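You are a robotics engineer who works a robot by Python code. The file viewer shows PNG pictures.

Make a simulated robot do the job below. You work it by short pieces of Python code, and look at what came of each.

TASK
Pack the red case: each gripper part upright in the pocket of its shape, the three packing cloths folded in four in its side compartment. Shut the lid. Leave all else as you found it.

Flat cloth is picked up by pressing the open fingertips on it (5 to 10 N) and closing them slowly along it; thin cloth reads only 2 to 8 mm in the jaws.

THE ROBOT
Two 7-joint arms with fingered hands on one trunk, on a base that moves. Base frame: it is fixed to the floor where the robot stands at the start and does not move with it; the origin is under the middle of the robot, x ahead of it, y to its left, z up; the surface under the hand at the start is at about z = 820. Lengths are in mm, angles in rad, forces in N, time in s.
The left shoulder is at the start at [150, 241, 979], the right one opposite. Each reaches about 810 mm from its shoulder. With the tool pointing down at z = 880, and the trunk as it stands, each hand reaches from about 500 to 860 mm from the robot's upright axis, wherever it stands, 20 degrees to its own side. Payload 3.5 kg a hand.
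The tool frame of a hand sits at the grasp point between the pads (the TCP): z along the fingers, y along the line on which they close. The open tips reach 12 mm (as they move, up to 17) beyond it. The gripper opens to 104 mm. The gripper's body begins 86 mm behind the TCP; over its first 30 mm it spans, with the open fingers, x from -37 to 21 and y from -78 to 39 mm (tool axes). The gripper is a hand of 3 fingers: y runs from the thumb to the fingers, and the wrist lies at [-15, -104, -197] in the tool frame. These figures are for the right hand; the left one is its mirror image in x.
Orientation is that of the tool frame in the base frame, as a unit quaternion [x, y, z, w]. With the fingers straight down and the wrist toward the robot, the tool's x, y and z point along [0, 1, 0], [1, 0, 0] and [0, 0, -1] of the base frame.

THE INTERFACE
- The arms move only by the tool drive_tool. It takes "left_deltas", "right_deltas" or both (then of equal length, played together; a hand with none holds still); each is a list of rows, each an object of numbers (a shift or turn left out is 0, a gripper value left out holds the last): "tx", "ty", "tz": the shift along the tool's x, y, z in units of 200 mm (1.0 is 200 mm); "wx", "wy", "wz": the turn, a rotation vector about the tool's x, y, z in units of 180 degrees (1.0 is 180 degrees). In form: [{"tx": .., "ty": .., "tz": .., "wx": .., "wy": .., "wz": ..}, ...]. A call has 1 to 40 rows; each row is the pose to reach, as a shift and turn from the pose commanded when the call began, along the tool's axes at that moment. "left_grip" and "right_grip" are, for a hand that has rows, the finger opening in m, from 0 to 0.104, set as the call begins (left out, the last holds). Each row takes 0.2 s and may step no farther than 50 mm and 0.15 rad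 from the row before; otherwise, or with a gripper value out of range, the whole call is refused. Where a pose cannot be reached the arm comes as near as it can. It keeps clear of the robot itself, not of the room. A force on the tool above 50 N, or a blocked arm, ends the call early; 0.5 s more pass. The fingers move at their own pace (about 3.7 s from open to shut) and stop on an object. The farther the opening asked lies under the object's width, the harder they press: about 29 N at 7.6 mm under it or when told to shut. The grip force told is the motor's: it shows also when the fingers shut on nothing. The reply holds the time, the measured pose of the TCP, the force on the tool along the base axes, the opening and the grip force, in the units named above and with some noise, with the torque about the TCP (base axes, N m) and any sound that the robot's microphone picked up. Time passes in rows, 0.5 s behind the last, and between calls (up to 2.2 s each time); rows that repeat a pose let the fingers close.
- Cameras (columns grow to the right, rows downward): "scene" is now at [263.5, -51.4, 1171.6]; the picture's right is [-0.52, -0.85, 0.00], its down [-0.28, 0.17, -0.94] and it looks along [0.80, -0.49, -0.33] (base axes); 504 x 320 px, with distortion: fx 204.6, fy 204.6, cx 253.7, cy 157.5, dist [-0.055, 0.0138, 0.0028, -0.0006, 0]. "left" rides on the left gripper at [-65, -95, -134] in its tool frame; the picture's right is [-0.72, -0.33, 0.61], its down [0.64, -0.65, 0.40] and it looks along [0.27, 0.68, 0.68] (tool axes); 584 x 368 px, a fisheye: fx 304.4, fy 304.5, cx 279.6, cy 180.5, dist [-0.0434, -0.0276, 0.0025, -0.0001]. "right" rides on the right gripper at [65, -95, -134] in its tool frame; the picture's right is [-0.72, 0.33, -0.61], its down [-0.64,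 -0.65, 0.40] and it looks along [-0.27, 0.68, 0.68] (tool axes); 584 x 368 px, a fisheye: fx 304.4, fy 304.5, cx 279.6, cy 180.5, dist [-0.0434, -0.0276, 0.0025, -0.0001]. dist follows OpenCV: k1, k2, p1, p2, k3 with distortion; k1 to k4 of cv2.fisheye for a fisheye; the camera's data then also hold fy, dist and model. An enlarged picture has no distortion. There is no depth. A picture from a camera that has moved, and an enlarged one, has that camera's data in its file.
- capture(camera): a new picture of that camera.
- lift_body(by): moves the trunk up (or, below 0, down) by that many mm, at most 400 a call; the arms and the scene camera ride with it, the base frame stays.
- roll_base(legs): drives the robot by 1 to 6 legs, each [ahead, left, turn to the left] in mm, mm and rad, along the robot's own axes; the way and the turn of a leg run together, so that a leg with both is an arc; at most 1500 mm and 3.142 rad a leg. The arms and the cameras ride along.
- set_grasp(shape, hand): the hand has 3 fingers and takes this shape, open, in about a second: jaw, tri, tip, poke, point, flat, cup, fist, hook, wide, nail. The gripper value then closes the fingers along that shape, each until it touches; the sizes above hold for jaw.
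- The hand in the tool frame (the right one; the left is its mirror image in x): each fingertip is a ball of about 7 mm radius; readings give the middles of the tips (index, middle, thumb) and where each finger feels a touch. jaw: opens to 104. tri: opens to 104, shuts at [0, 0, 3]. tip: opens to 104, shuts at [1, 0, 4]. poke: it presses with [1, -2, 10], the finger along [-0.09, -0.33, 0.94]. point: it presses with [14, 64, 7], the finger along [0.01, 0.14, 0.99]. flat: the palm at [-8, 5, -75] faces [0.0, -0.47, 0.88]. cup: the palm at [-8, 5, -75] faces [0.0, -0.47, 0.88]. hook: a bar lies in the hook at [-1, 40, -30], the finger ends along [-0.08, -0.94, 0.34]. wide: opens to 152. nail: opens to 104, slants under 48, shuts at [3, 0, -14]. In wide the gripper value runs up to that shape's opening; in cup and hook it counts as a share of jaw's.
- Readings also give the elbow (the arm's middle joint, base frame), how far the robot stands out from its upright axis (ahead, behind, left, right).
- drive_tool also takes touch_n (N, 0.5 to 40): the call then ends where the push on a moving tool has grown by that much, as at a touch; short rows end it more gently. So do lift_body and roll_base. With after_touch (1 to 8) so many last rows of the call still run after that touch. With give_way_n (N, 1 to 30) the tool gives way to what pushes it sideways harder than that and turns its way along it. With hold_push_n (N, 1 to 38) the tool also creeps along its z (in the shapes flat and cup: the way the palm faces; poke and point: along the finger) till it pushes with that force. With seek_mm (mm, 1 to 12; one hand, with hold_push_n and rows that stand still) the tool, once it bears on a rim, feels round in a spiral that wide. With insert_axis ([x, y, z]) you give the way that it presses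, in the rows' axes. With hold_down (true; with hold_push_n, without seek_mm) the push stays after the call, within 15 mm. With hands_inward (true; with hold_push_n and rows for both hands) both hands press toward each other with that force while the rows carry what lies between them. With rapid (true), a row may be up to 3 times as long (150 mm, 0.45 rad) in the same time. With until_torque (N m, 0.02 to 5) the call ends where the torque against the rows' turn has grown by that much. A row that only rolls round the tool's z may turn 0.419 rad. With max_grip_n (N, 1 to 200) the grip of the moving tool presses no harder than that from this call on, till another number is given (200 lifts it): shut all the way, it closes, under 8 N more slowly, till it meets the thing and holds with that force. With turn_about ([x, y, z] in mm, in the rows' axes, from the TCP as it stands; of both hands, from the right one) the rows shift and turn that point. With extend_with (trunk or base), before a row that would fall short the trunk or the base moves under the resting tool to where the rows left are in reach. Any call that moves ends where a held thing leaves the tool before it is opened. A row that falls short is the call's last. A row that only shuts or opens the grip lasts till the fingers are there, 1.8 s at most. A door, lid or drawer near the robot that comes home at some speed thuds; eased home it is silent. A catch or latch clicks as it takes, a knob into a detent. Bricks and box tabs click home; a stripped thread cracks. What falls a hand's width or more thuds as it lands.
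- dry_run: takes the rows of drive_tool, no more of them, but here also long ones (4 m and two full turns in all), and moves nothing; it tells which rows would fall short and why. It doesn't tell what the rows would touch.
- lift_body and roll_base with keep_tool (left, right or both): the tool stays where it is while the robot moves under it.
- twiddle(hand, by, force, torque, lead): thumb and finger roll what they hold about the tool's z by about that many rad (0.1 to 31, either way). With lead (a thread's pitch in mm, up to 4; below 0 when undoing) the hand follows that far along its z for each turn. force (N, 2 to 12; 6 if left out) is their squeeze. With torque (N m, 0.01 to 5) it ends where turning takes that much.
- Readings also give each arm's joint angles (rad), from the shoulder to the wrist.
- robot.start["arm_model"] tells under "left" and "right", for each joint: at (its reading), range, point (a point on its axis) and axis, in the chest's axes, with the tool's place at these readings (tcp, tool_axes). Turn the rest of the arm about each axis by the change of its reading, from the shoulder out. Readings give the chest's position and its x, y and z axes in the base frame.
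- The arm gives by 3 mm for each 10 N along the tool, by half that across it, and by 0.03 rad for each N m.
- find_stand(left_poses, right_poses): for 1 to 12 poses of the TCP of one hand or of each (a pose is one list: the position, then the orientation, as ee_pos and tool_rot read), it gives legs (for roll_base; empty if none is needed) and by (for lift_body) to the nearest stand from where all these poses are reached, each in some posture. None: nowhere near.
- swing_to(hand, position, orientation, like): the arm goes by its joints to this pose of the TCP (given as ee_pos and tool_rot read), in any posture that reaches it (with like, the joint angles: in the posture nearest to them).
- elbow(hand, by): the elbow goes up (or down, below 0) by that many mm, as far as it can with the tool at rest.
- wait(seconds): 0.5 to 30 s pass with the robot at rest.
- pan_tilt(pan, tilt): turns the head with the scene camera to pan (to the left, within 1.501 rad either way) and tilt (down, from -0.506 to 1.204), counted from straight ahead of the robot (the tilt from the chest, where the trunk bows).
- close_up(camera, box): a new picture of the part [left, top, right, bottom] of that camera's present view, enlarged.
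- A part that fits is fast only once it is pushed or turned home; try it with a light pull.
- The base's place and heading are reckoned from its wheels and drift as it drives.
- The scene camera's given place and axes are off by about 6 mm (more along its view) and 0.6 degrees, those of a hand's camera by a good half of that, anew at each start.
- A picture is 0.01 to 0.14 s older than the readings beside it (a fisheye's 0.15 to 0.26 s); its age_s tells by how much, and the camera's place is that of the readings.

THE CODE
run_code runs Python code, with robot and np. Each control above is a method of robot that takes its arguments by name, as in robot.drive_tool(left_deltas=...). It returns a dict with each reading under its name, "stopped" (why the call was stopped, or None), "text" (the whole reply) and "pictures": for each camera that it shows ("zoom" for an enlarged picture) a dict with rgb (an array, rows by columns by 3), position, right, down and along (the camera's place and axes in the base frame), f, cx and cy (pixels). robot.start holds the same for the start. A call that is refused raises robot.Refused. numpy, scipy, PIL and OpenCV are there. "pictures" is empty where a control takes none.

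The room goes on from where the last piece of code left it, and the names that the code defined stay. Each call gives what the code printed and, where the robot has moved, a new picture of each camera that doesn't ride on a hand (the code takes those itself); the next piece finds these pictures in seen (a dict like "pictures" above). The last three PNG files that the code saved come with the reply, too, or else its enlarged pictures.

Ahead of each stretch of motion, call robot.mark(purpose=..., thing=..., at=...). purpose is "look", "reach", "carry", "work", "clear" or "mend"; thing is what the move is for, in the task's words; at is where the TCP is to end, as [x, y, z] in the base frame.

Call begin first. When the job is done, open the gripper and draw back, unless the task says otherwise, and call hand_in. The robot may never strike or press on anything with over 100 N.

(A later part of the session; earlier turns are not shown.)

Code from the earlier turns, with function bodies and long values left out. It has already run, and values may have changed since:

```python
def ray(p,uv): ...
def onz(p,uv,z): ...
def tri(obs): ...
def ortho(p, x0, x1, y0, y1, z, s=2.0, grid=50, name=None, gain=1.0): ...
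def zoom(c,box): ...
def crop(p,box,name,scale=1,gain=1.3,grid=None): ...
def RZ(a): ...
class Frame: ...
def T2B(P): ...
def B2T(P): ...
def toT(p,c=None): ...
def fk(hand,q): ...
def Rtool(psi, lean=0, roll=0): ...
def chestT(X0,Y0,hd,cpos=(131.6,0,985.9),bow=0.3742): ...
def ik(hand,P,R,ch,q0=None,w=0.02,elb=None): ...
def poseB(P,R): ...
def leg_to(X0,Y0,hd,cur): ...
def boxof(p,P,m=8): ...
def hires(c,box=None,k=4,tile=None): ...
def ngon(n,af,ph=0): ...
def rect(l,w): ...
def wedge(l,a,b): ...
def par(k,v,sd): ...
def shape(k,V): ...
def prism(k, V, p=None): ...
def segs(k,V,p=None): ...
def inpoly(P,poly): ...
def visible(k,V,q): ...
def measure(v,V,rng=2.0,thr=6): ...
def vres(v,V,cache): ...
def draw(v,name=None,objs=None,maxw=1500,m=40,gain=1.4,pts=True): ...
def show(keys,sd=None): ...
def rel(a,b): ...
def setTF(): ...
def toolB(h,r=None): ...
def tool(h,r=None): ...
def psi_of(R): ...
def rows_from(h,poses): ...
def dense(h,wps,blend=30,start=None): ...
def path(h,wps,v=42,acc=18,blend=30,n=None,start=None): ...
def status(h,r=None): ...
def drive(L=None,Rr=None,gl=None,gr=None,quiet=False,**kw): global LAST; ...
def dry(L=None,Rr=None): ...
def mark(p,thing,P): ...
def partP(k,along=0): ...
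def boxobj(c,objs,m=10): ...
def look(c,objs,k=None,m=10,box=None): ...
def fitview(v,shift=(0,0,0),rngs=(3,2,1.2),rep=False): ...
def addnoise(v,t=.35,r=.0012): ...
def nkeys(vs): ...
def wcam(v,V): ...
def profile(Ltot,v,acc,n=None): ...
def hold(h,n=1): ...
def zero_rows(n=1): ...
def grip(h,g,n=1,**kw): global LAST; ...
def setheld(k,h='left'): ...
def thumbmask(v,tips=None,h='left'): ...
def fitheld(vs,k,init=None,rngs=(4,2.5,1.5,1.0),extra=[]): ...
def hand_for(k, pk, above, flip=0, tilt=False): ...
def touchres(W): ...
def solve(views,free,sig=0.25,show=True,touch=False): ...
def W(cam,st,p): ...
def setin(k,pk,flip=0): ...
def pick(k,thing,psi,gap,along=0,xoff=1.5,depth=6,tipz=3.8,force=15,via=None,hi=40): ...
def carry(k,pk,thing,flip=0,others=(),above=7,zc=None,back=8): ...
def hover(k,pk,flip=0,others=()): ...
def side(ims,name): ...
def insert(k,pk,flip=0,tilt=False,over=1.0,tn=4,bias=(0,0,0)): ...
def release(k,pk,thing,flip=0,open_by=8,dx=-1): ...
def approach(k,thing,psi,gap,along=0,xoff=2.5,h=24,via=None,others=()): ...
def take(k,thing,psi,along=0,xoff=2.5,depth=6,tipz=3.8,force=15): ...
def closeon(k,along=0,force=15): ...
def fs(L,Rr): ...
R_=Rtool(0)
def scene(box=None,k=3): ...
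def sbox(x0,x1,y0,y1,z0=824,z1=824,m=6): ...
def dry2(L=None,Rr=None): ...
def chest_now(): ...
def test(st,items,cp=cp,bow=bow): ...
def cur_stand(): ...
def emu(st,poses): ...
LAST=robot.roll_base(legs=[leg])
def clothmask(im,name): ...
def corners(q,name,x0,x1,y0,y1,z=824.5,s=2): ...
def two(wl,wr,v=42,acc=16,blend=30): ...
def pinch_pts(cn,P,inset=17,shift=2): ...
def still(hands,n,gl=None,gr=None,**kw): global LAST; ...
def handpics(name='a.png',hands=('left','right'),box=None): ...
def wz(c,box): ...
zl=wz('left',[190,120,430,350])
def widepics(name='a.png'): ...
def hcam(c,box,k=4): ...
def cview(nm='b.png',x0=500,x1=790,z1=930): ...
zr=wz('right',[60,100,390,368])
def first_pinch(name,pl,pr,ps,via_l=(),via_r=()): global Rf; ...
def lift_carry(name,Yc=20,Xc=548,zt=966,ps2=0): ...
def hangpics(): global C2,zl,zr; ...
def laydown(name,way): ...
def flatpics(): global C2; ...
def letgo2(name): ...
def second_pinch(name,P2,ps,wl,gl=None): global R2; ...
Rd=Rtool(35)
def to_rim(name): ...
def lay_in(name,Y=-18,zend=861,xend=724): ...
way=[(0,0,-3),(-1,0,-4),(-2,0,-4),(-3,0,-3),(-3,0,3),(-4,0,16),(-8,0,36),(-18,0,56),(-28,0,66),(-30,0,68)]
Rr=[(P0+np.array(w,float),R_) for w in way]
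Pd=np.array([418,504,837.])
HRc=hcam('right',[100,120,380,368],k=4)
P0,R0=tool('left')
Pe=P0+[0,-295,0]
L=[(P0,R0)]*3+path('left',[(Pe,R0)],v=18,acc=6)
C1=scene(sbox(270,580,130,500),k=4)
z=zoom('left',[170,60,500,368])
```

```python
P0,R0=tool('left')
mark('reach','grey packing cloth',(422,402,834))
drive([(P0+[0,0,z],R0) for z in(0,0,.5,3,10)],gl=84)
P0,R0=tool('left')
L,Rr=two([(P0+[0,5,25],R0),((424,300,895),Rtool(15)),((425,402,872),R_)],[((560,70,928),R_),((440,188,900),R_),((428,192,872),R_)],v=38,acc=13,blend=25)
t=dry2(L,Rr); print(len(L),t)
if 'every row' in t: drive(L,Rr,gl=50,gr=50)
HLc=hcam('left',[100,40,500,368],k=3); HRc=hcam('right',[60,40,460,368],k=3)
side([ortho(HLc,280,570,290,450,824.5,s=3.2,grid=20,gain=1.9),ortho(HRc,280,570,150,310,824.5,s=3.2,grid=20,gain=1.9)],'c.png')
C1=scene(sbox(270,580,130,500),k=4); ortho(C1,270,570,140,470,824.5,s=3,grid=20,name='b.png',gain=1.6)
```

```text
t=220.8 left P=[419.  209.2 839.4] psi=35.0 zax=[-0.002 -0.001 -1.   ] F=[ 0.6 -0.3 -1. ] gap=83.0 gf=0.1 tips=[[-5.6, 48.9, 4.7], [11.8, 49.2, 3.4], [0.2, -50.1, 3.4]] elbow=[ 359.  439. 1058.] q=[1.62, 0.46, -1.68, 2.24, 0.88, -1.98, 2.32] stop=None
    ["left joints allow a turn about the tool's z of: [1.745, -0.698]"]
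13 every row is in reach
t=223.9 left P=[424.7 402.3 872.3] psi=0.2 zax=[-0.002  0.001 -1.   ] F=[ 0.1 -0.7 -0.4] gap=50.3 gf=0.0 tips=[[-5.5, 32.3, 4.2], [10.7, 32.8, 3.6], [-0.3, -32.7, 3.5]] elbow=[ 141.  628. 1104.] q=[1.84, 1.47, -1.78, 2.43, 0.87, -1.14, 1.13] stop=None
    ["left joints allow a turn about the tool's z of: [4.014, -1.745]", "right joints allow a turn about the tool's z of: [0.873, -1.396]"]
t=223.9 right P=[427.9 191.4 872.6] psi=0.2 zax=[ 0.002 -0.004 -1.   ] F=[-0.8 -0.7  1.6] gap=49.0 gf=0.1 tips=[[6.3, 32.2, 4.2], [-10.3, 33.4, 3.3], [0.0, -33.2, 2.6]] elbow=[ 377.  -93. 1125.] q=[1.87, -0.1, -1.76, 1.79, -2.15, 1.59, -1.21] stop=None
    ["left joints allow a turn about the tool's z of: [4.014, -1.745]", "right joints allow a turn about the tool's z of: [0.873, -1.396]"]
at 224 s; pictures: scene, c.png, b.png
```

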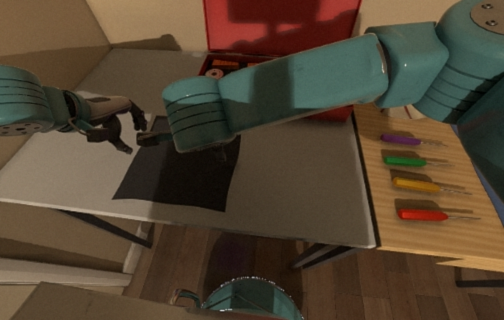

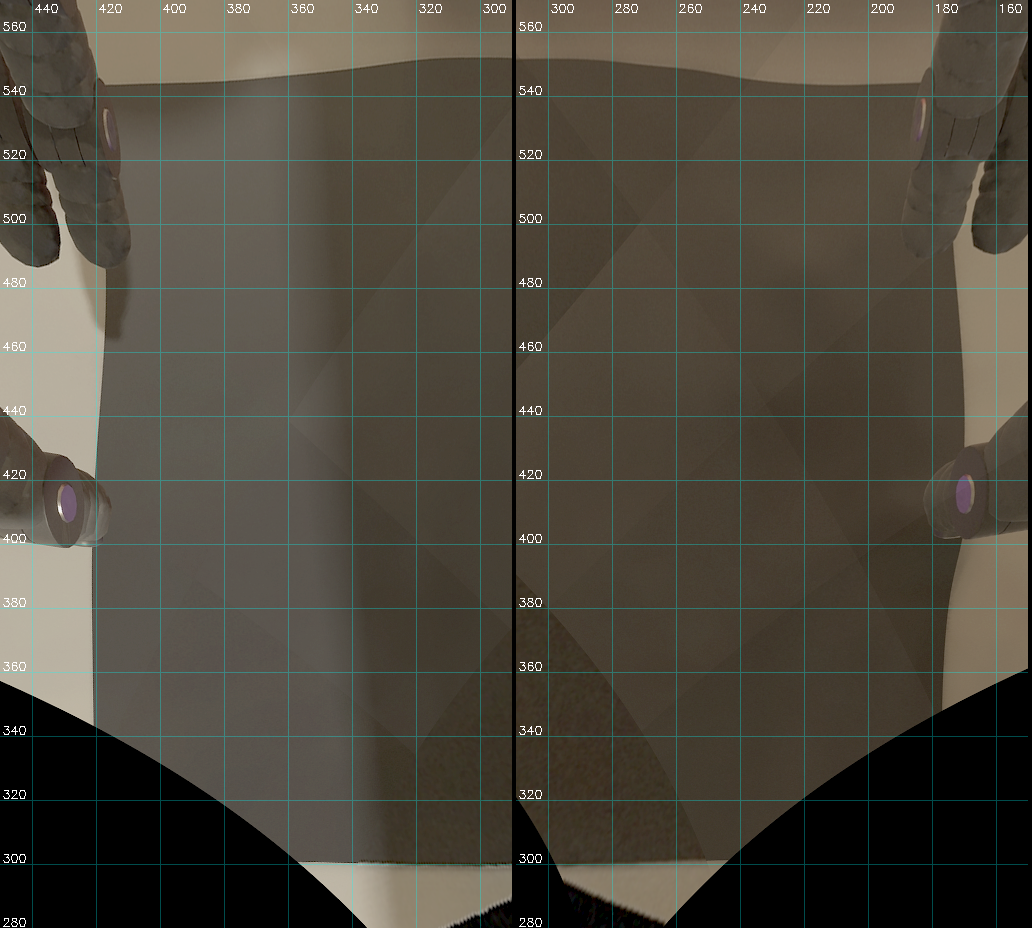

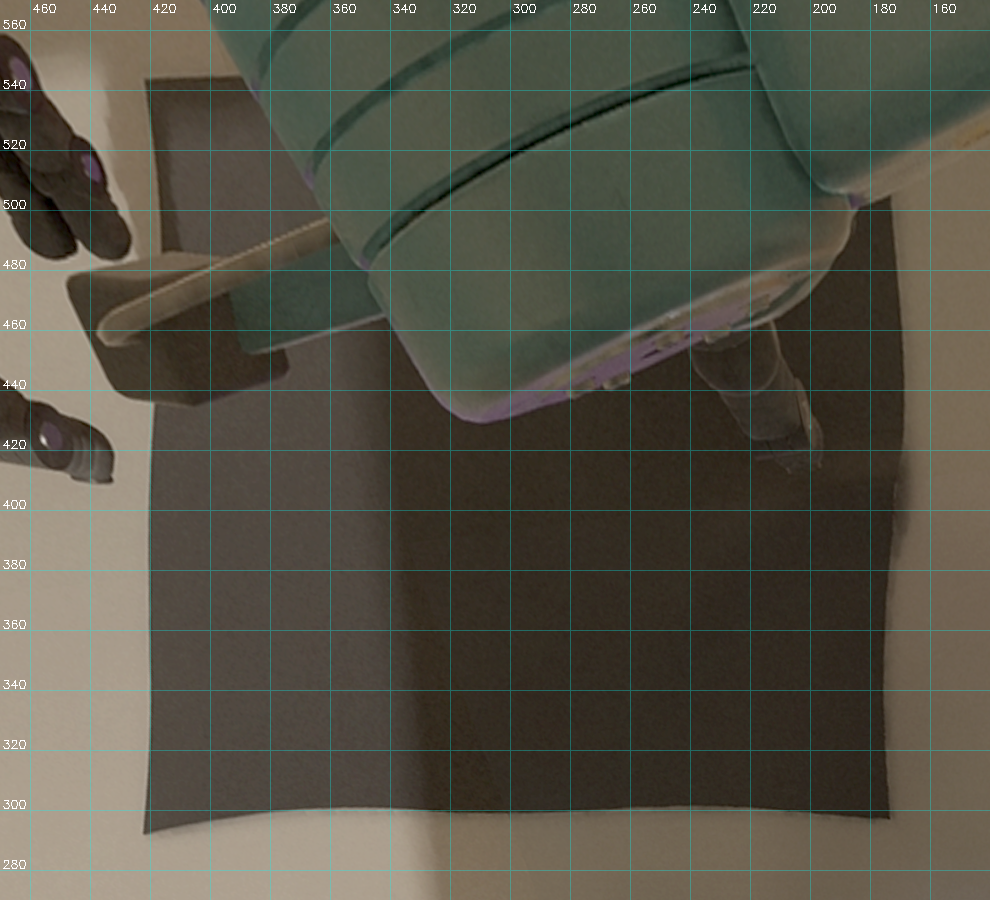

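```python
status('left');status('right')
```

```text
t=223.9 left P=[424.7 402.3 872.3] psi=0.2 zax=[-0.002  0.001 -1.   ] F=[ 0.1 -0.7 -0.4] gap=50.3 gf=0.0 tips=[[-5.5, 32.3, 4.2], [10.7, 32.8, 3.6], [-0.3, -32.7, 3.5]] elbow=[ 141.  628. 1104.] q=[1.84, 1.47, -1.78, 2.43, 0.87, -1.14, 1.13] stop=None
    ["left joints allow a turn about the tool's z of: [4.014, -1.745]", "right joints allow a turn about the tool's z of: [0.873, -1.396]"]
t=223.9 right P=[427.9 191.4 872.6] psi=0.2 zax=[ 0.002 -0.004 -1.   ] F=[-0.8 -0.7  1.6] gap=49.0 gf=0.1 tips=[[6.3, 32.2, 4.2], [-10.3, 33.4, 3.3], [0.0, -33.2, 2.6]] elbow=[ 377.  -93. 1125.] q=[1.87, -0.1, -1.76, 1.79, -2.15, 1.59, -1.21] stop=None
    ["left joints allow a turn about the tool's z of: [4.014, -1.745]", "right joints allow a turn about the tool's z of: [0.873, -1.396]"]
at 224 s; pictures: none, as the robot has not moved
```

```python
C2=scene(sbox(270,580,140,460,824,860),k=3); ortho(C2,270,580,140,460,825,s=2.5,grid=50,name='b.png',gain=1.6); widepics()
```

```text
at 224 s; pictures: b.png, a.png
```

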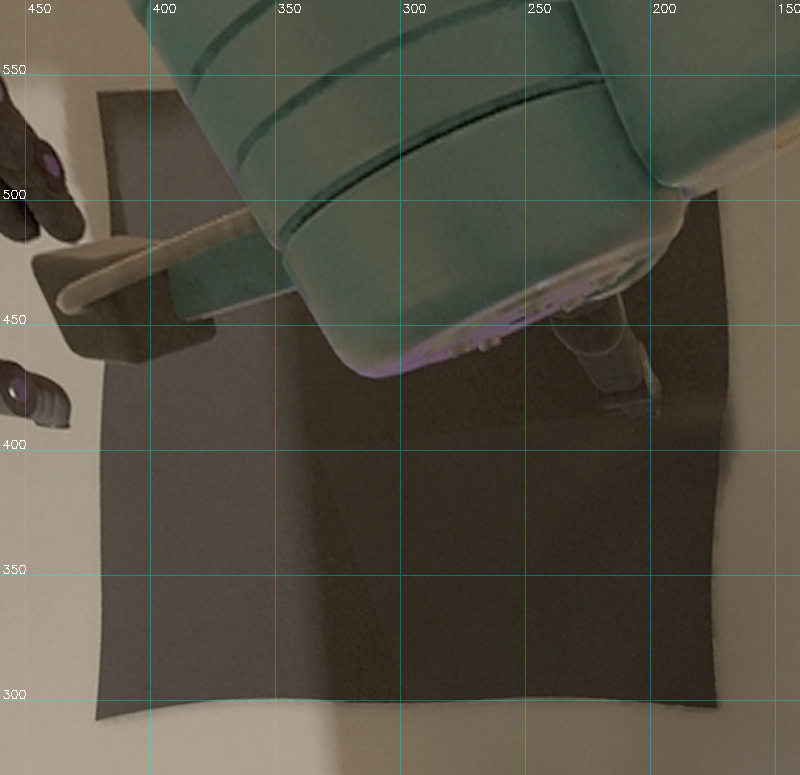

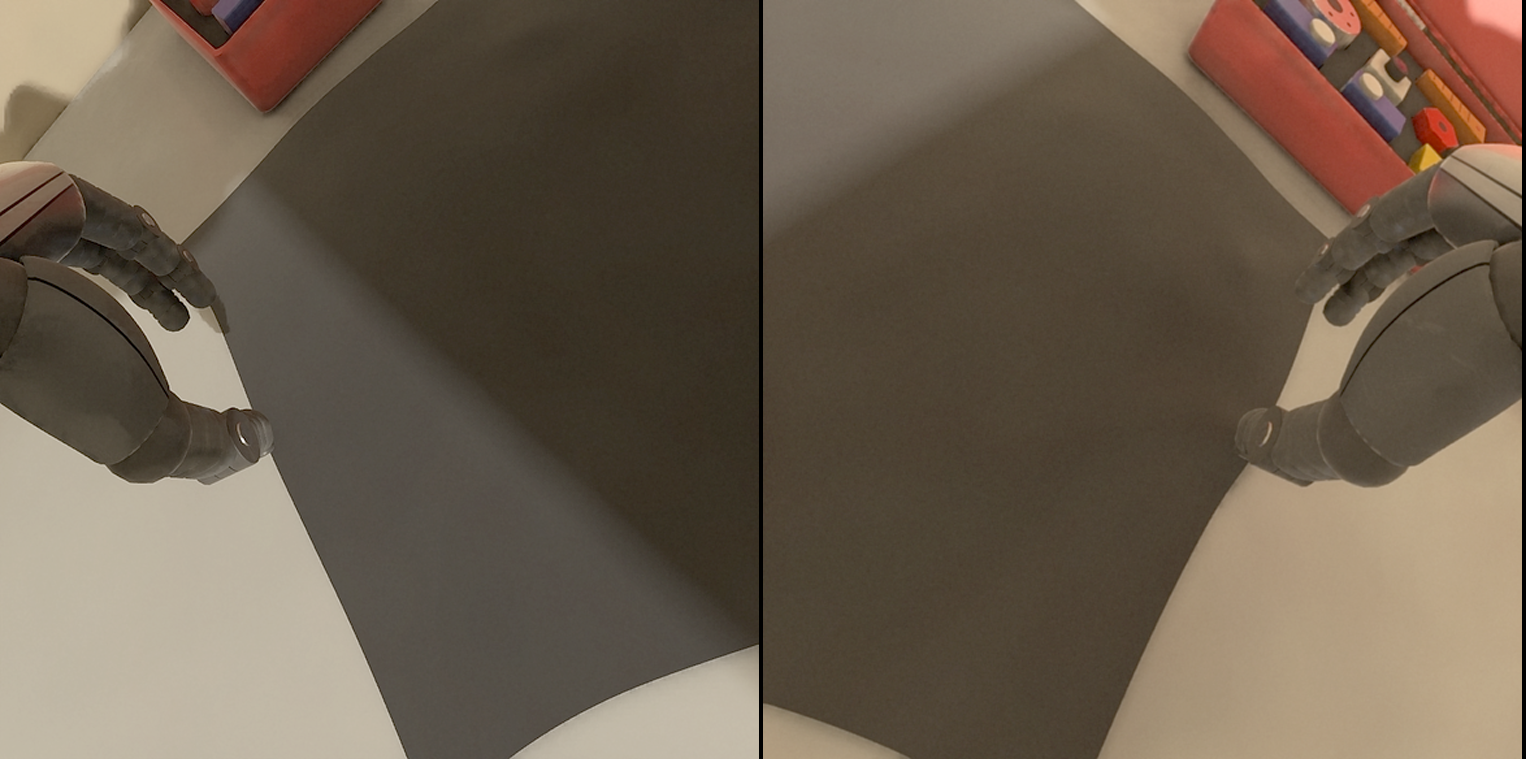

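```python
name='grey packing cloth'
pl=np.array([425.5,403.]);pr=np.array([425.,187.]);ps=0
Rf=Rtool(ps)
L,Rr=two([(np.r_[pl,858],Rf),(np.r_[pl,836.5],Rf)],[(np.r_[pr,858],Rf),(np.r_[pr,836.5],Rf)],v=20,acc=8,blend=10)
t=dry2(L,Rr); print(len(L),t)
ok=False
if 'every row' in t:
    mark('reach',name,np.r_[pl,834]); drive(L,Rr,gl=50,gr=50)
    if not LAST['stopped']:
        mark('work',name,np.r_[pl,834]); still(['left','right'],4,hold_push_n=7,max_grip_n=25)
        if min(LAST['left_wrist_force'][2],LAST['right_wrist_force'][2])>=4:
            still(['left','right'],8,gl=0,gr=0,hold_push_n=7); ok=True
print(ok); widepics()
```

```text
5 every row is in reach
t=225.3 left P=[424.7 402.8 836.9] psi=-0.3 zax=[ 0.001  0.002 -1.   ] F=[-0.1 -0.1  0. ] gap=50.3 gf=0.1 tips=[[-5.5, 32.3, 4.2], [10.7, 32.8, 3.6], [-0.3, -32.7, 3.5]] elbow=[ 146.  627. 1098.] q=[1.75, 1.45, -1.85, 2.4, 0.73, -1.05, 1.2] stop=None
    ["left joints allow a turn about the tool's z of: [4.014, -1.745]", "right joints allow a turn about the tool's z of: [1.047, -1.396]"]
t=225.3 right P=[424.9 187.1 836.7] psi=0.2 zax=[-0.007  0.004 -1.   ] F=[-0.2 -0.3  0.6] gap=49.0 gf=0.2 tips=[[6.3, 32.2, 4.2], [-10.3, 33.4, 3.3], [0.0, -33.2, 2.6]] elbow=[ 376. -102. 1064.] q=[1.65, -0.07, -1.7, 1.79, -2.34, 1.67, -1.28] stop=None
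    ["left joints allow a turn about the tool's z of: [4.014, -1.745]", "right joints allow a turn about the tool's z of: [1.047, -1.396]"]
t=226.6 left P=[425.6 402.4 832.5] psi=-0.3 zax=[ 0.007  0.003 -1.   ] F=[-1.2  0.1  8.7] gap=49.3 gf=0.0 tips=[[-6.6, 30.8, 3.8], [10.7, 32.8, 3.6], [-0.3, -32.7, 3.5]] elbow=[ 147.  626. 1096.] q=[1.73, 1.44, -1.85, 2.39, 0.7, -1.04, 1.21] stop=None
    ['left_mean force: [-0.57, 0.17, 4.6]', 'right_mean force: [-0.15, -0.27, 4.67]', "left joints allow a turn about the tool's z of: [4.014, -1.745]", "right joints allow a turn about the tool's z of: [1.047, -1.396]"]
t=226.6 right P=[425.2 187.5 832.4] psi=-0.3 zax=[ 0.003  0.005 -1.   ] F=[ 0.1 -0.7  7.7] gap=50.3 gf=0.1 tips=[[6.3, 32.2, 4.2], [-10.7, 31.4, 3.9], [0.0, -33.2, 2.6]] elbow=[ 375. -101. 1061.] q=[1.65, -0.07, -1.72, 1.78, -2.36, 1.67, -1.26] stop=None
    ['left_mean force: [-0.57, 0.17, 4.6]', 'right_mean force: [-0.15, -0.27, 4.67]', "left joints allow a turn about the tool's z of: [4.014, -1.745]", "right joints allow a turn about the tool's z of: [1.047, -1.396]"]
t=230.8 left P=[426.  401.3 834.1] psi=-0.3 zax=[ 0.006  0.001 -1.   ] F=[ 1.3 -1.6  7.2] gap=0.0 gf=24.5 tips=[[-6.2, 2.8, 3.4], [10.3, 0.2, 1.7], [-1.4, -11.3, 3.3]] elbow=[ 147.  626. 1097.] q=[1.74, 1.44, -1.84, 2.39, 0.7, -1.05, 1.21] stop=None
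    ['left_mean force: [0.54, -1.96, 7.33]', 'right_mean force: [0.89, 0.74, 8.3]', "left joints allow a turn about the tool's z of: [4.014, -1.745]", "right joints allow a turn about the tool's z of: [1.047, -1.396]"]
t=230.8 right P=[425.3 188.3 836.1] psi=-0.3 zax=[ 0.001  0.009 -1.   ] F=[0.6 0.4 7.6] gap=0.0 gf=25.0 tips=[[6.2, 2.6, 4.1], [-7.9, 3.0, 3.7], [-0.2, -10.9, 3.1]] elbow=[ 376. -101. 1063.] q=[1.65, -0.07, -1.7, 1.78, -2.35, 1.67, -1.27] stop=None
    ['left_mean force: [0.54, -1.96, 7.33]', 'right_mean force: [0.89, 0.74, 8.3]', "left joints allow a turn about the tool's z of: [4.014, -1.745]", "right joints allow a turn about the tool's z of: [1.047, -1.396]"]
True
at 231 s; pictures: scene, a.png
```

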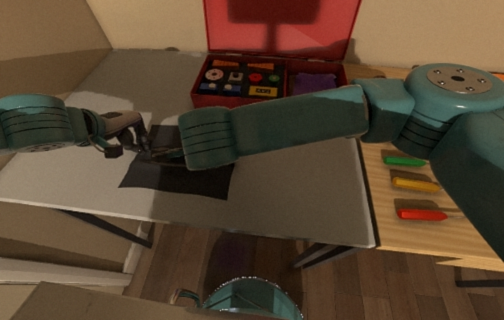

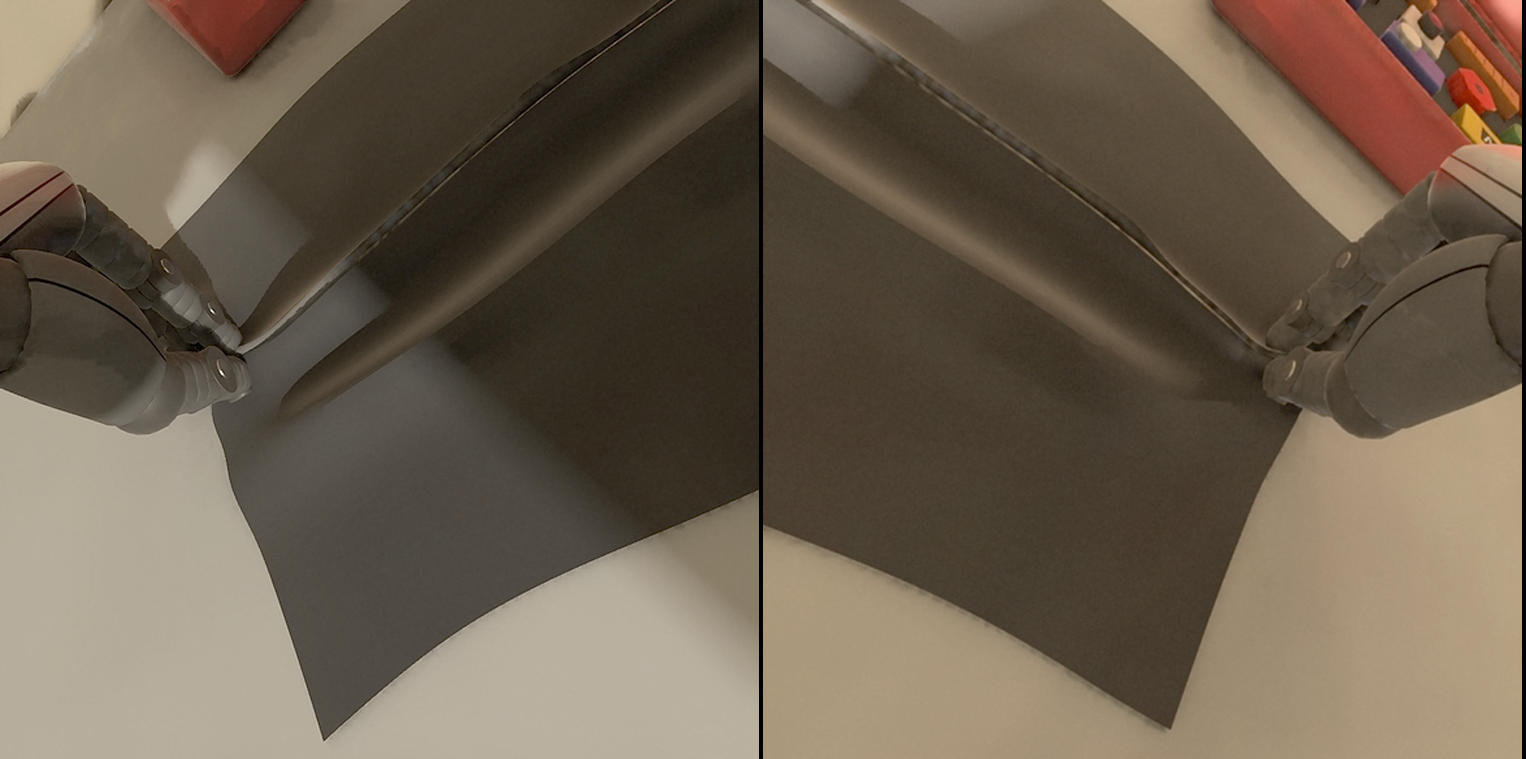

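```python
lift_carry(name); hangpics()
```

```text
18 every row is in reach
t=234.8 left P=[548.3 127.2 962.5] psi=0.2 zax=[-0.002  0.001 -1.   ] F=[-0.  -0.4 -0.5] gap=0.0 gf=25.1 tips=[[-6.0, 4.7, 4.4], [10.9, -1.1, 0.7], [-1.7, -9.9, 3.0]] elbow=[ 369.  412. 1159.] q=[1.97, 0.36, -1.61, 1.77, 1.1, -1.46, 1.44] stop=None
    ["left joints allow a turn about the tool's z of: [2.443, -1.745]", "right joints allow a turn about the tool's z of: [2.443, -0.698]"]
t=234.8 right P=[549.1 -85.4 963.7] psi=0.2 zax=[-0.004 -0.002 -1.   ] F=[-0.5  1.   0.6] gap=0.0 gf=25.4 tips=[[6.2, 2.6, 4.1], [-7.9, 3.0, 3.7], [-0.4, -10.7, 3.5]] elbow=[ 311. -344. 1135.] q=[1.9, 0.79, -1.53, 1.96, -2.04, 1.4, -1.95] stop=None
    ["left joints allow a turn about the tool's z of: [2.443, -1.745]", "right joints allow a turn about the tool's z of: [2.443, -0.698]"]
at 235 s; pictures: scene, b.png, a.png
```

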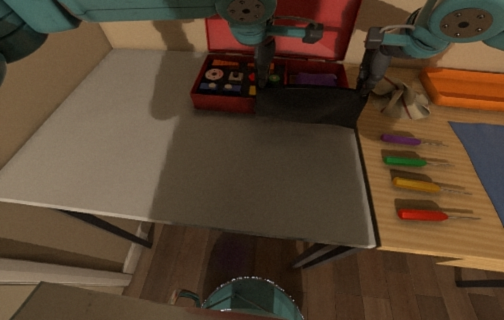

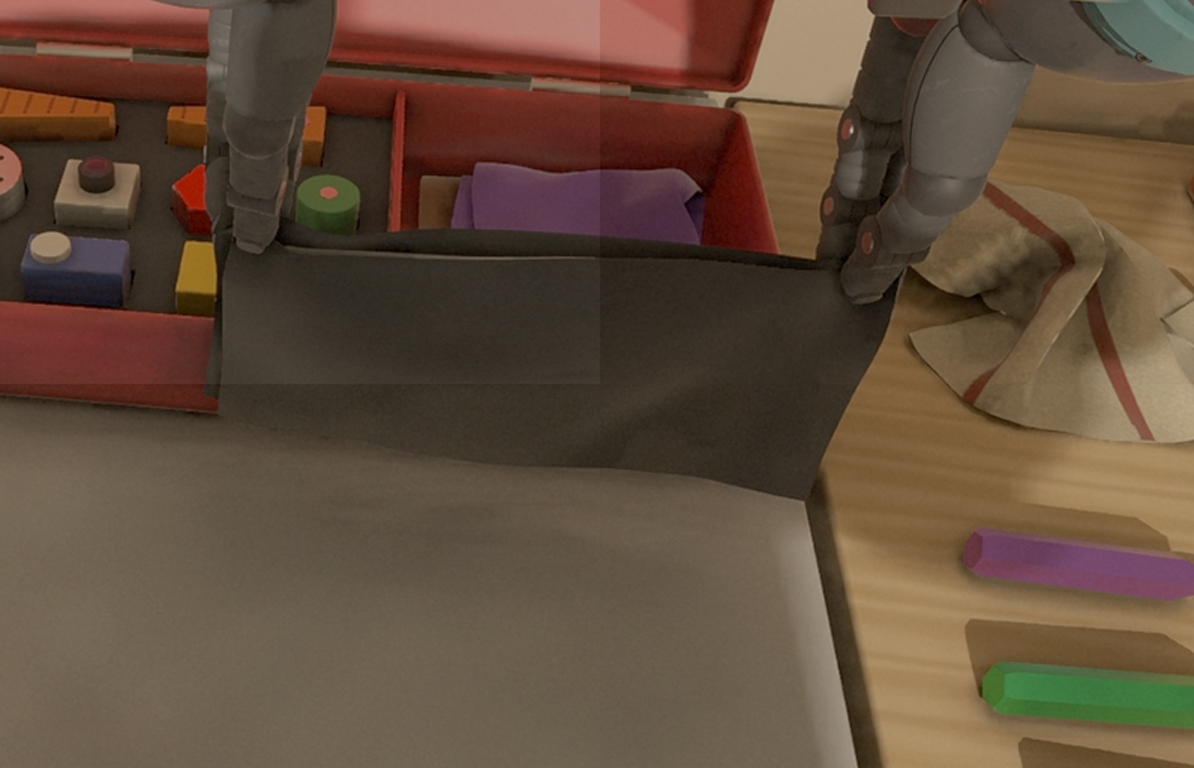

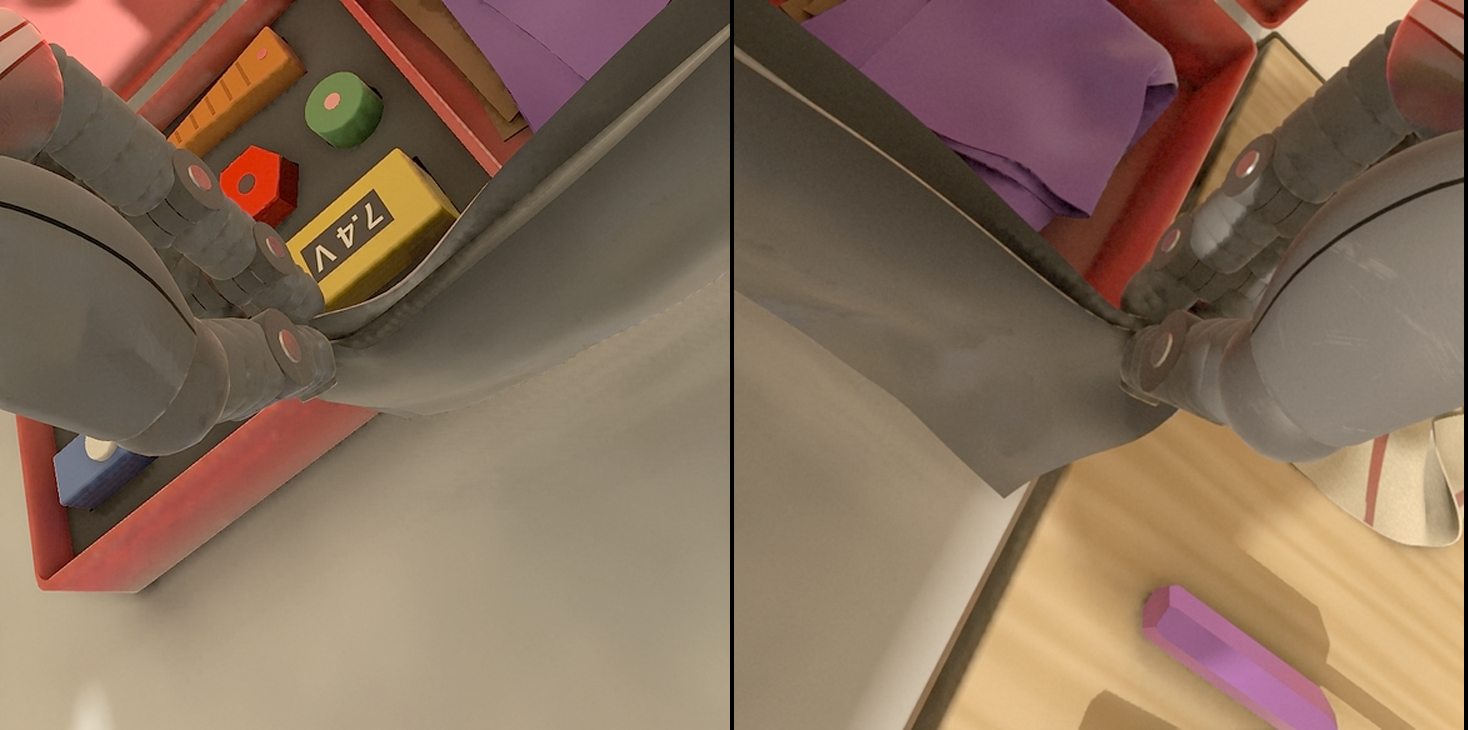

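```python
print(C2['box'])
b=C2['box']
print(tri([(C2,(b[0]+805/1.5,b[1]+499/1.5)),(zr,((1004-734)/1.25,497/1.25))]))
for uv in [(219,414),(400,450),(600,468)]:
    for X in (535,545,555):
        u=(b[0]+uv[0]/1.5,b[1]+uv[1]/1.5)
        p0=onz(C2,u,900.);p1=onz(C2,u,800.)
        s=(X-p0[0])/(p1[0]-p0[0]); print(uv,X,(p0+s*(p1-p0)).round(1))
```

```text
[ 880  184 1676  696]
(array([ 529.09414508, -104.27659555,  859.73100866]), [0.2, 0.2])
(219, 414) 535 [[535. 535. 535.]]
(219, 414) 545 [[545. 545. 545.]]
(219, 414) 555 [[555. 555. 555.]]
(400, 450) 535 [[535. 535. 535.]]
(400, 450) 545 [[545. 545. 545.]]
(400, 450) 555 [[555. 555. 555.]]
(600, 468) 535 [[535. 535. 535.]]
(600, 468) 545 [[545. 545. 545.]]
(600, 468) 555 [[555. 555. 555.]]
at 235 s; pictures: none, as the robot has not moved
```

```python
for uv in [(219,414),(400,450),(600,468)]:
    for X in (525,535,545,555):
        u=(b[0]+uv[0]/1.5,b[1]+uv[1]/1.5)
        v=ray(C2,u)[0]; o=C2['position']; print(uv,X,(o+v*(X-o[0])/v[0]).round(1))
print(tri([(C2,(b[0]+219/1.5,b[1]+414/1.5)),(zl,(400/1.25,414/1.25))]))
Cs=scene(sbox(500,600,60,180,824,970),k=6); crop(Cs,Cs['box'],'b.png',2,gain=2.2)
z2=wz('left',[260,200,380,300]); crop(z2,[0,0,600,600],'a.png',1.6,gain=1.3)
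```

```text
(219, 414) 525 [525.  137.  879.1]
(219, 414) 535 [535.  138.1 869.1]
(219, 414) 545 [545.  139.1 859.1]
(219, 414) 555 [555.  140.2 849.1]
(400, 450) 525 [525.   63.  868.5]
(400, 450) 535 [535.   61.9 858.2]
(400, 450) 545 [545.   60.9 847.9]
(400, 450) 555 [555.   59.9 837.5]
(600, 468) 525 [525.  -17.4 869.6]
(600, 468) 535 [535.  -20.7 859.3]
(600, 468) 545 [545. -24. 849.]
(600, 468) 555 [555.  -27.3 838.7]
(array([557.96776412, 145.28216127, 851.39151318]), [6.3, 6.3])
at 235 s; pictures: b.png, a.png
```

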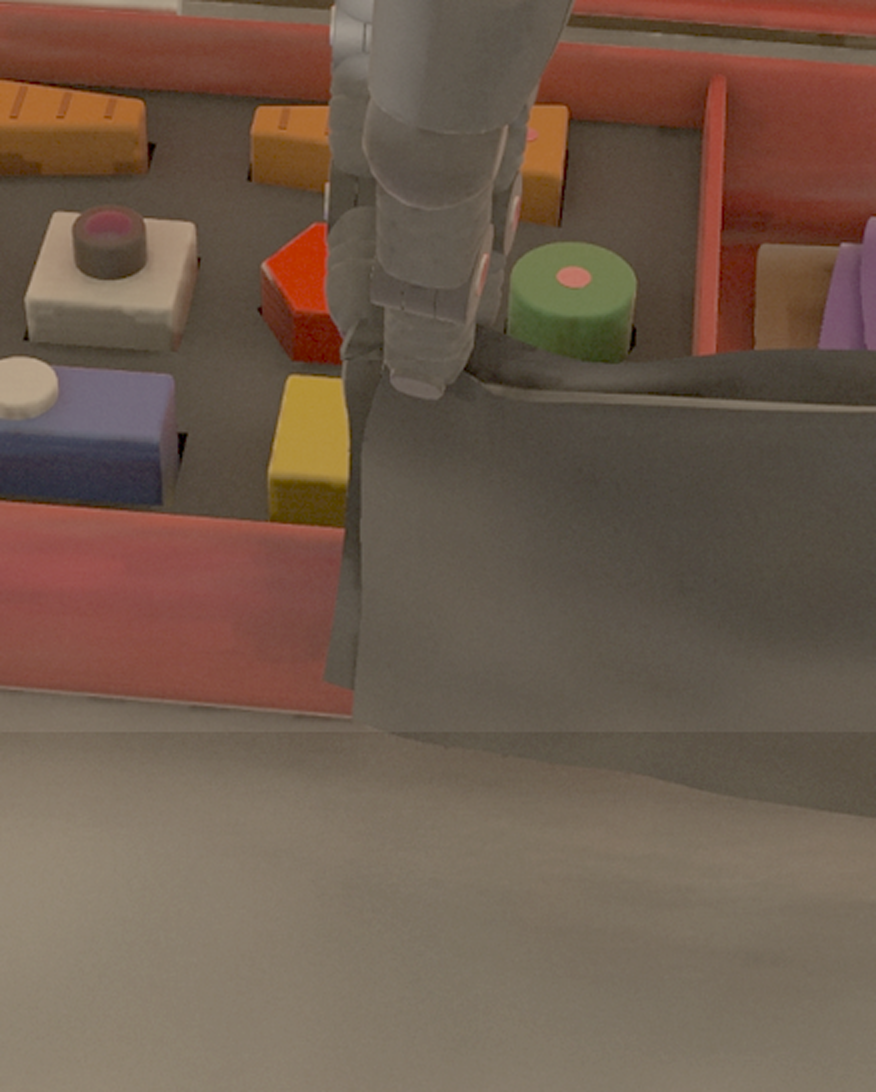

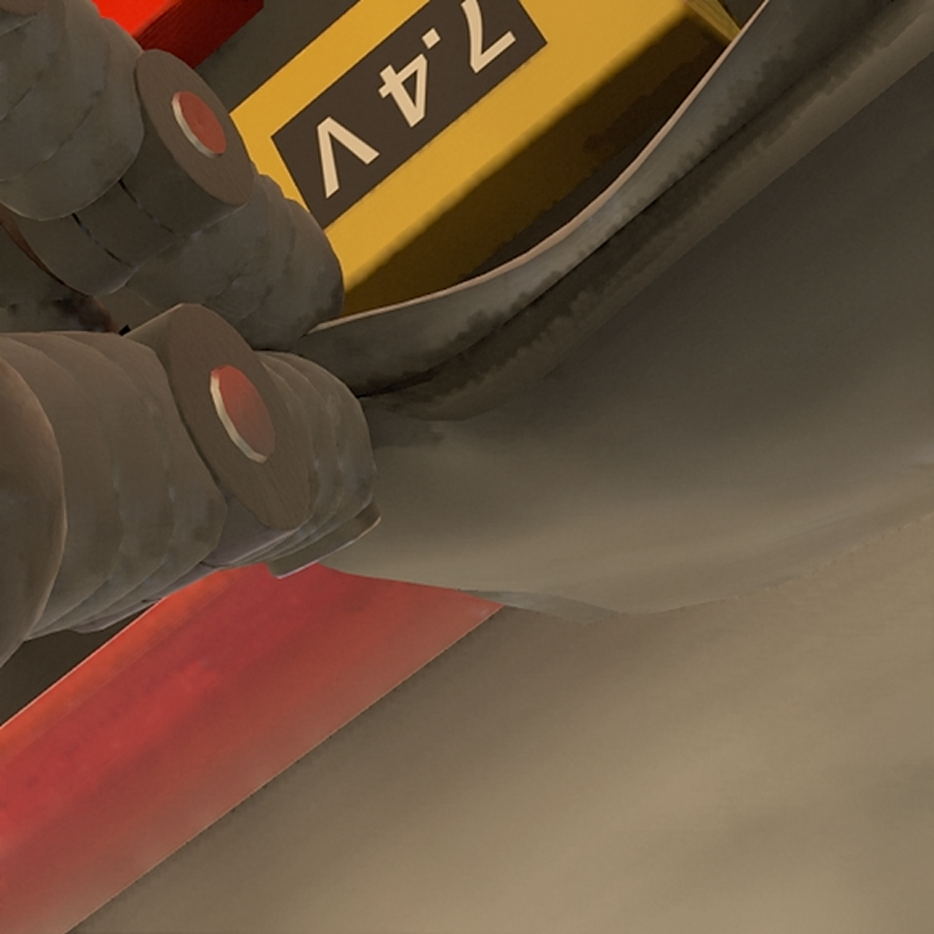

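```python
laydown(name,[(543,945),(525,931),(492,921),(464,902),(439,876),(422,852),(415,842)]); flatpics()
```

```text
15 every row is in reach
t=238.5 left P=[414.9 127.2 842.7] psi=0.2 zax=[-0.002  0.001 -1.   ] F=[ 0.5 -0.9  1.3] gap=0.0 gf=24.3 tips=[[-6.0, 4.7, 4.4], [10.9, -1.1, 0.7], [-1.7, -9.9, 3.0]] elbow=[ 374.  409. 1095.] q=[1.77, 0.35, -1.81, 2.24, 0.8, -1.62, 1.95] stop=None
    ["left joints allow a turn about the tool's z of: [1.222, -1.222]", "right joints allow a turn about the tool's z of: [5.061, -1.047]"]
t=238.5 right P=[414.6 -85.7 842.1] psi=0.2 zax=[-0.004 -0.002 -1.   ] F=[-0.1  0.5  1.1] gap=0.0 gf=24.6 tips=[[6.2, 2.6, 4.1], [-7.9, 3.0, 3.7], [-0.4, -10.7, 3.5]] elbow=[ 278. -376. 1075.] q=[1.65, 0.94, -1.73, 2.48, -2.48, 1.48, -1.52] stop=None
    ["left joints allow a turn about the tool's z of: [1.222, -1.222]", "right joints allow a turn about the tool's z of: [5.061, -1.047]"]
at 239 s; pictures: scene, b.png, a.png
```

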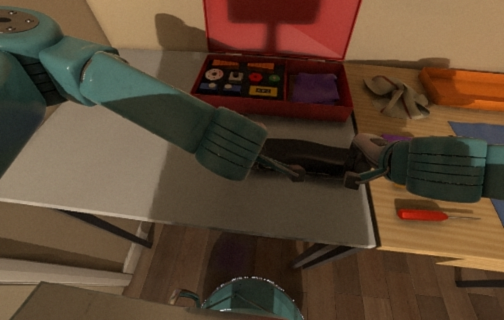

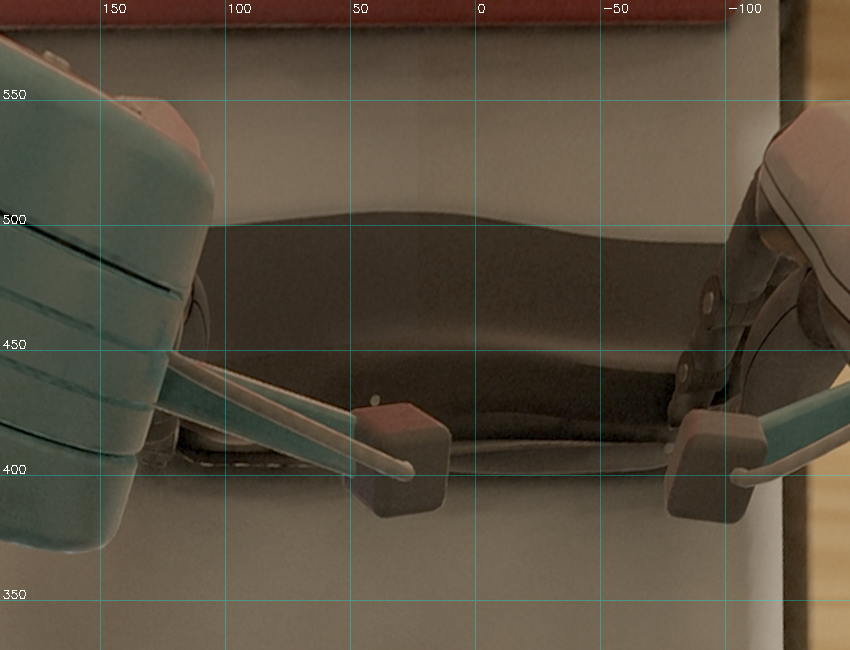

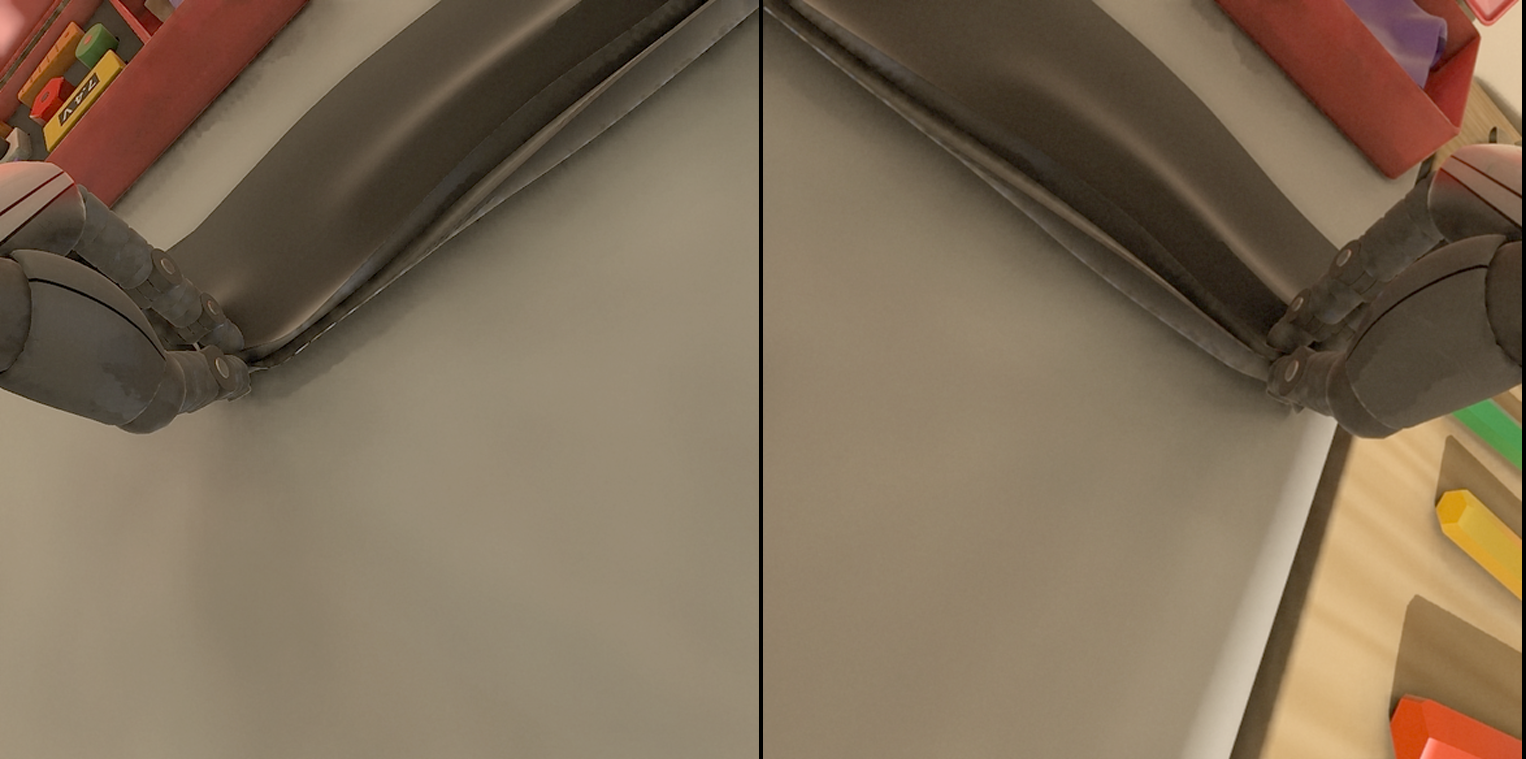

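```python
letgo2(name); flatpics()
```

```text
t=241.7 left P=[414.7 127.  882.5] psi=-0.4 zax=[-0.003 -0.001 -1.   ] F=[ 0.1 -0.3 -0.8] gap=49.6 gf=0.0 tips=[[-6.0, 32.3, 3.9], [11.3, 32.4, 5.0], [0.4, -32.9, 3.4]] elbow=[ 372.  413. 1120.] q=[1.85, 0.37, -1.73, 2.27, 0.92, -1.65, 1.91] stop=None
    ["left joints allow a turn about the tool's z of: [4.538, -1.222]", "right joints allow a turn about the tool's z of: [5.061, -0.873]"]
t=241.7 right P=[414.3 -85.9 882.3] psi=-0.2 zax=[ 0.003 -0.002 -1.   ] F=[-0.5 -0.5 -0.4] gap=49.6 gf=0.1 tips=[[5.6, 31.5, 3.6], [-11.4, 32.2, 4.1], [0.0, -33.1, 2.9]] elbow=[ 279. -378. 1095.] q=[1.74, 0.95, -1.65, 2.51, -2.33, 1.54, -1.55] stop=None
    ["left joints allow a turn about the tool's z of: [4.538, -1.222]", "right joints allow a turn about the tool's z of: [5.061, -0.873]"]
at 242 s; pictures: scene, b.png, a.png
```

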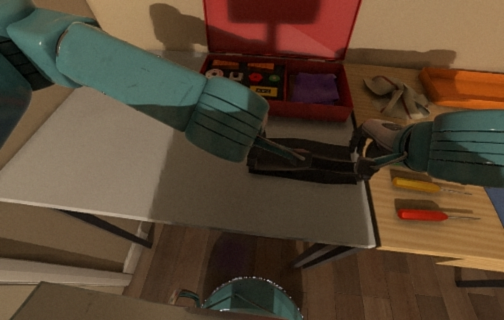

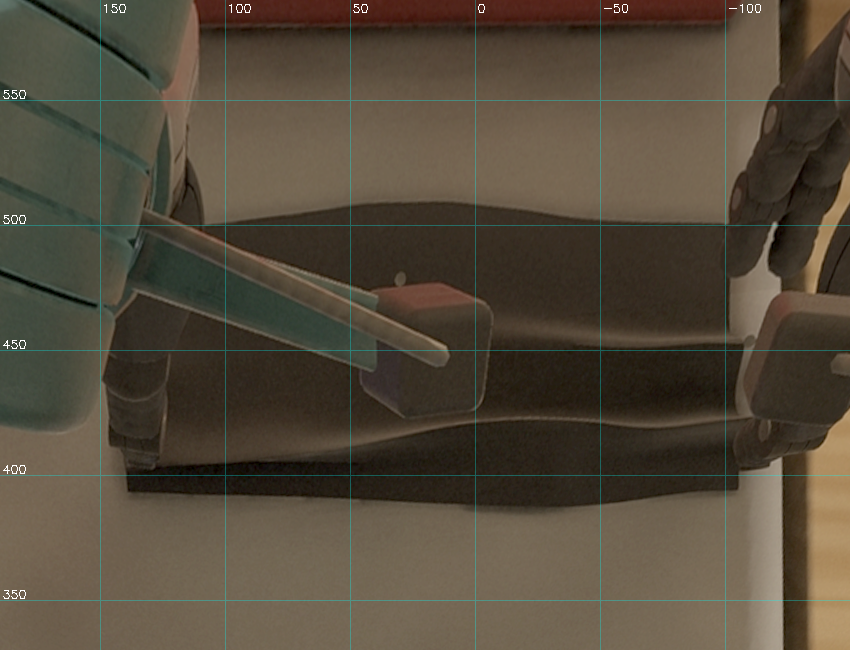

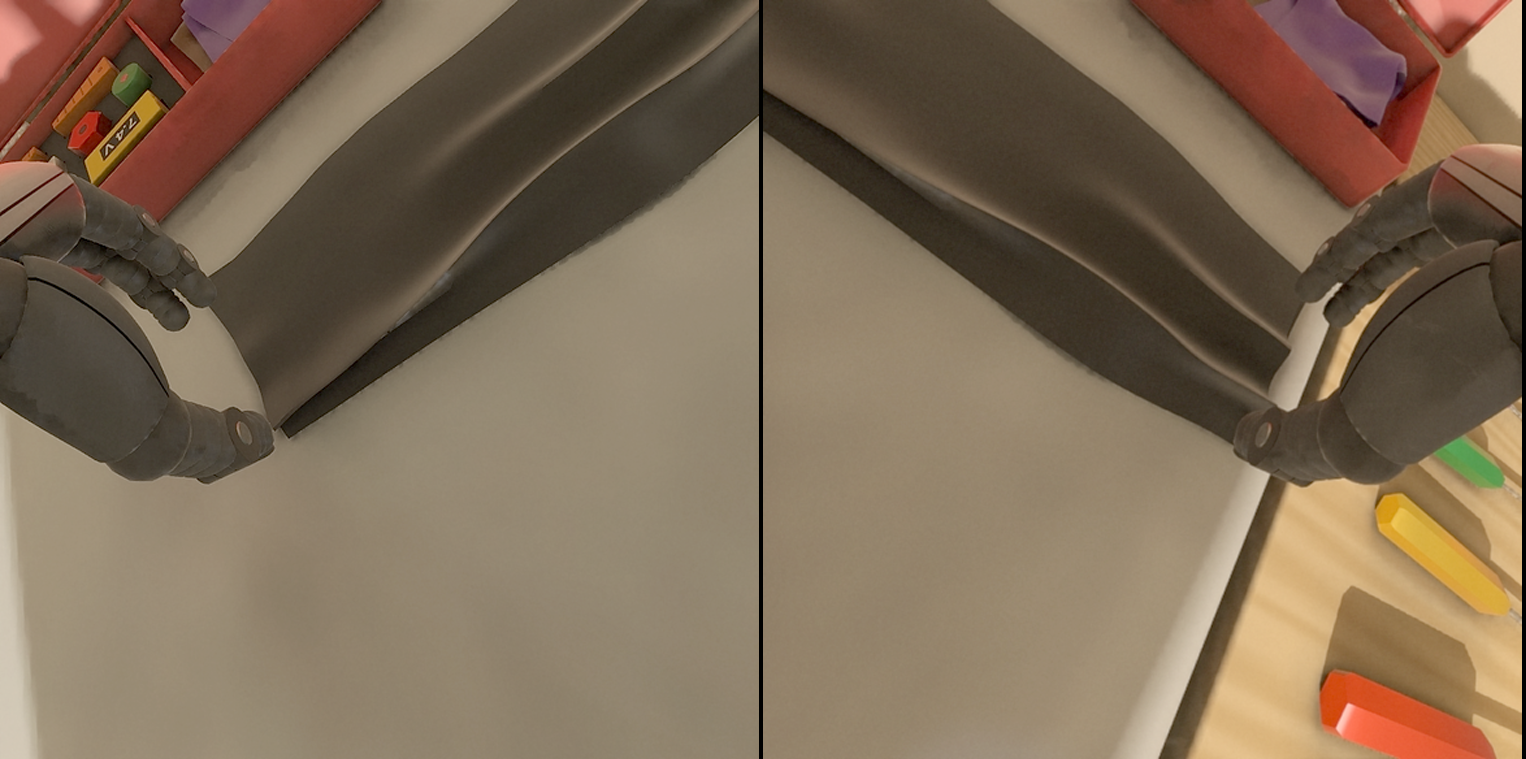

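```python
z1=wz('left',[240,150,360,270]); z2=wz('right',[220,150,340,270])
side([crop(z,[0,0,600,600],None,1.3,gain=2.2) for z in(z1,z2)],'a.png')
Cs=scene(sbox(370,520,-130,160,824,850),k=6); crop(Cs,Cs['box'],'b.png',1.6,gain=2.3)
```

```text
at 242 s; pictures: a.png, b.png
```

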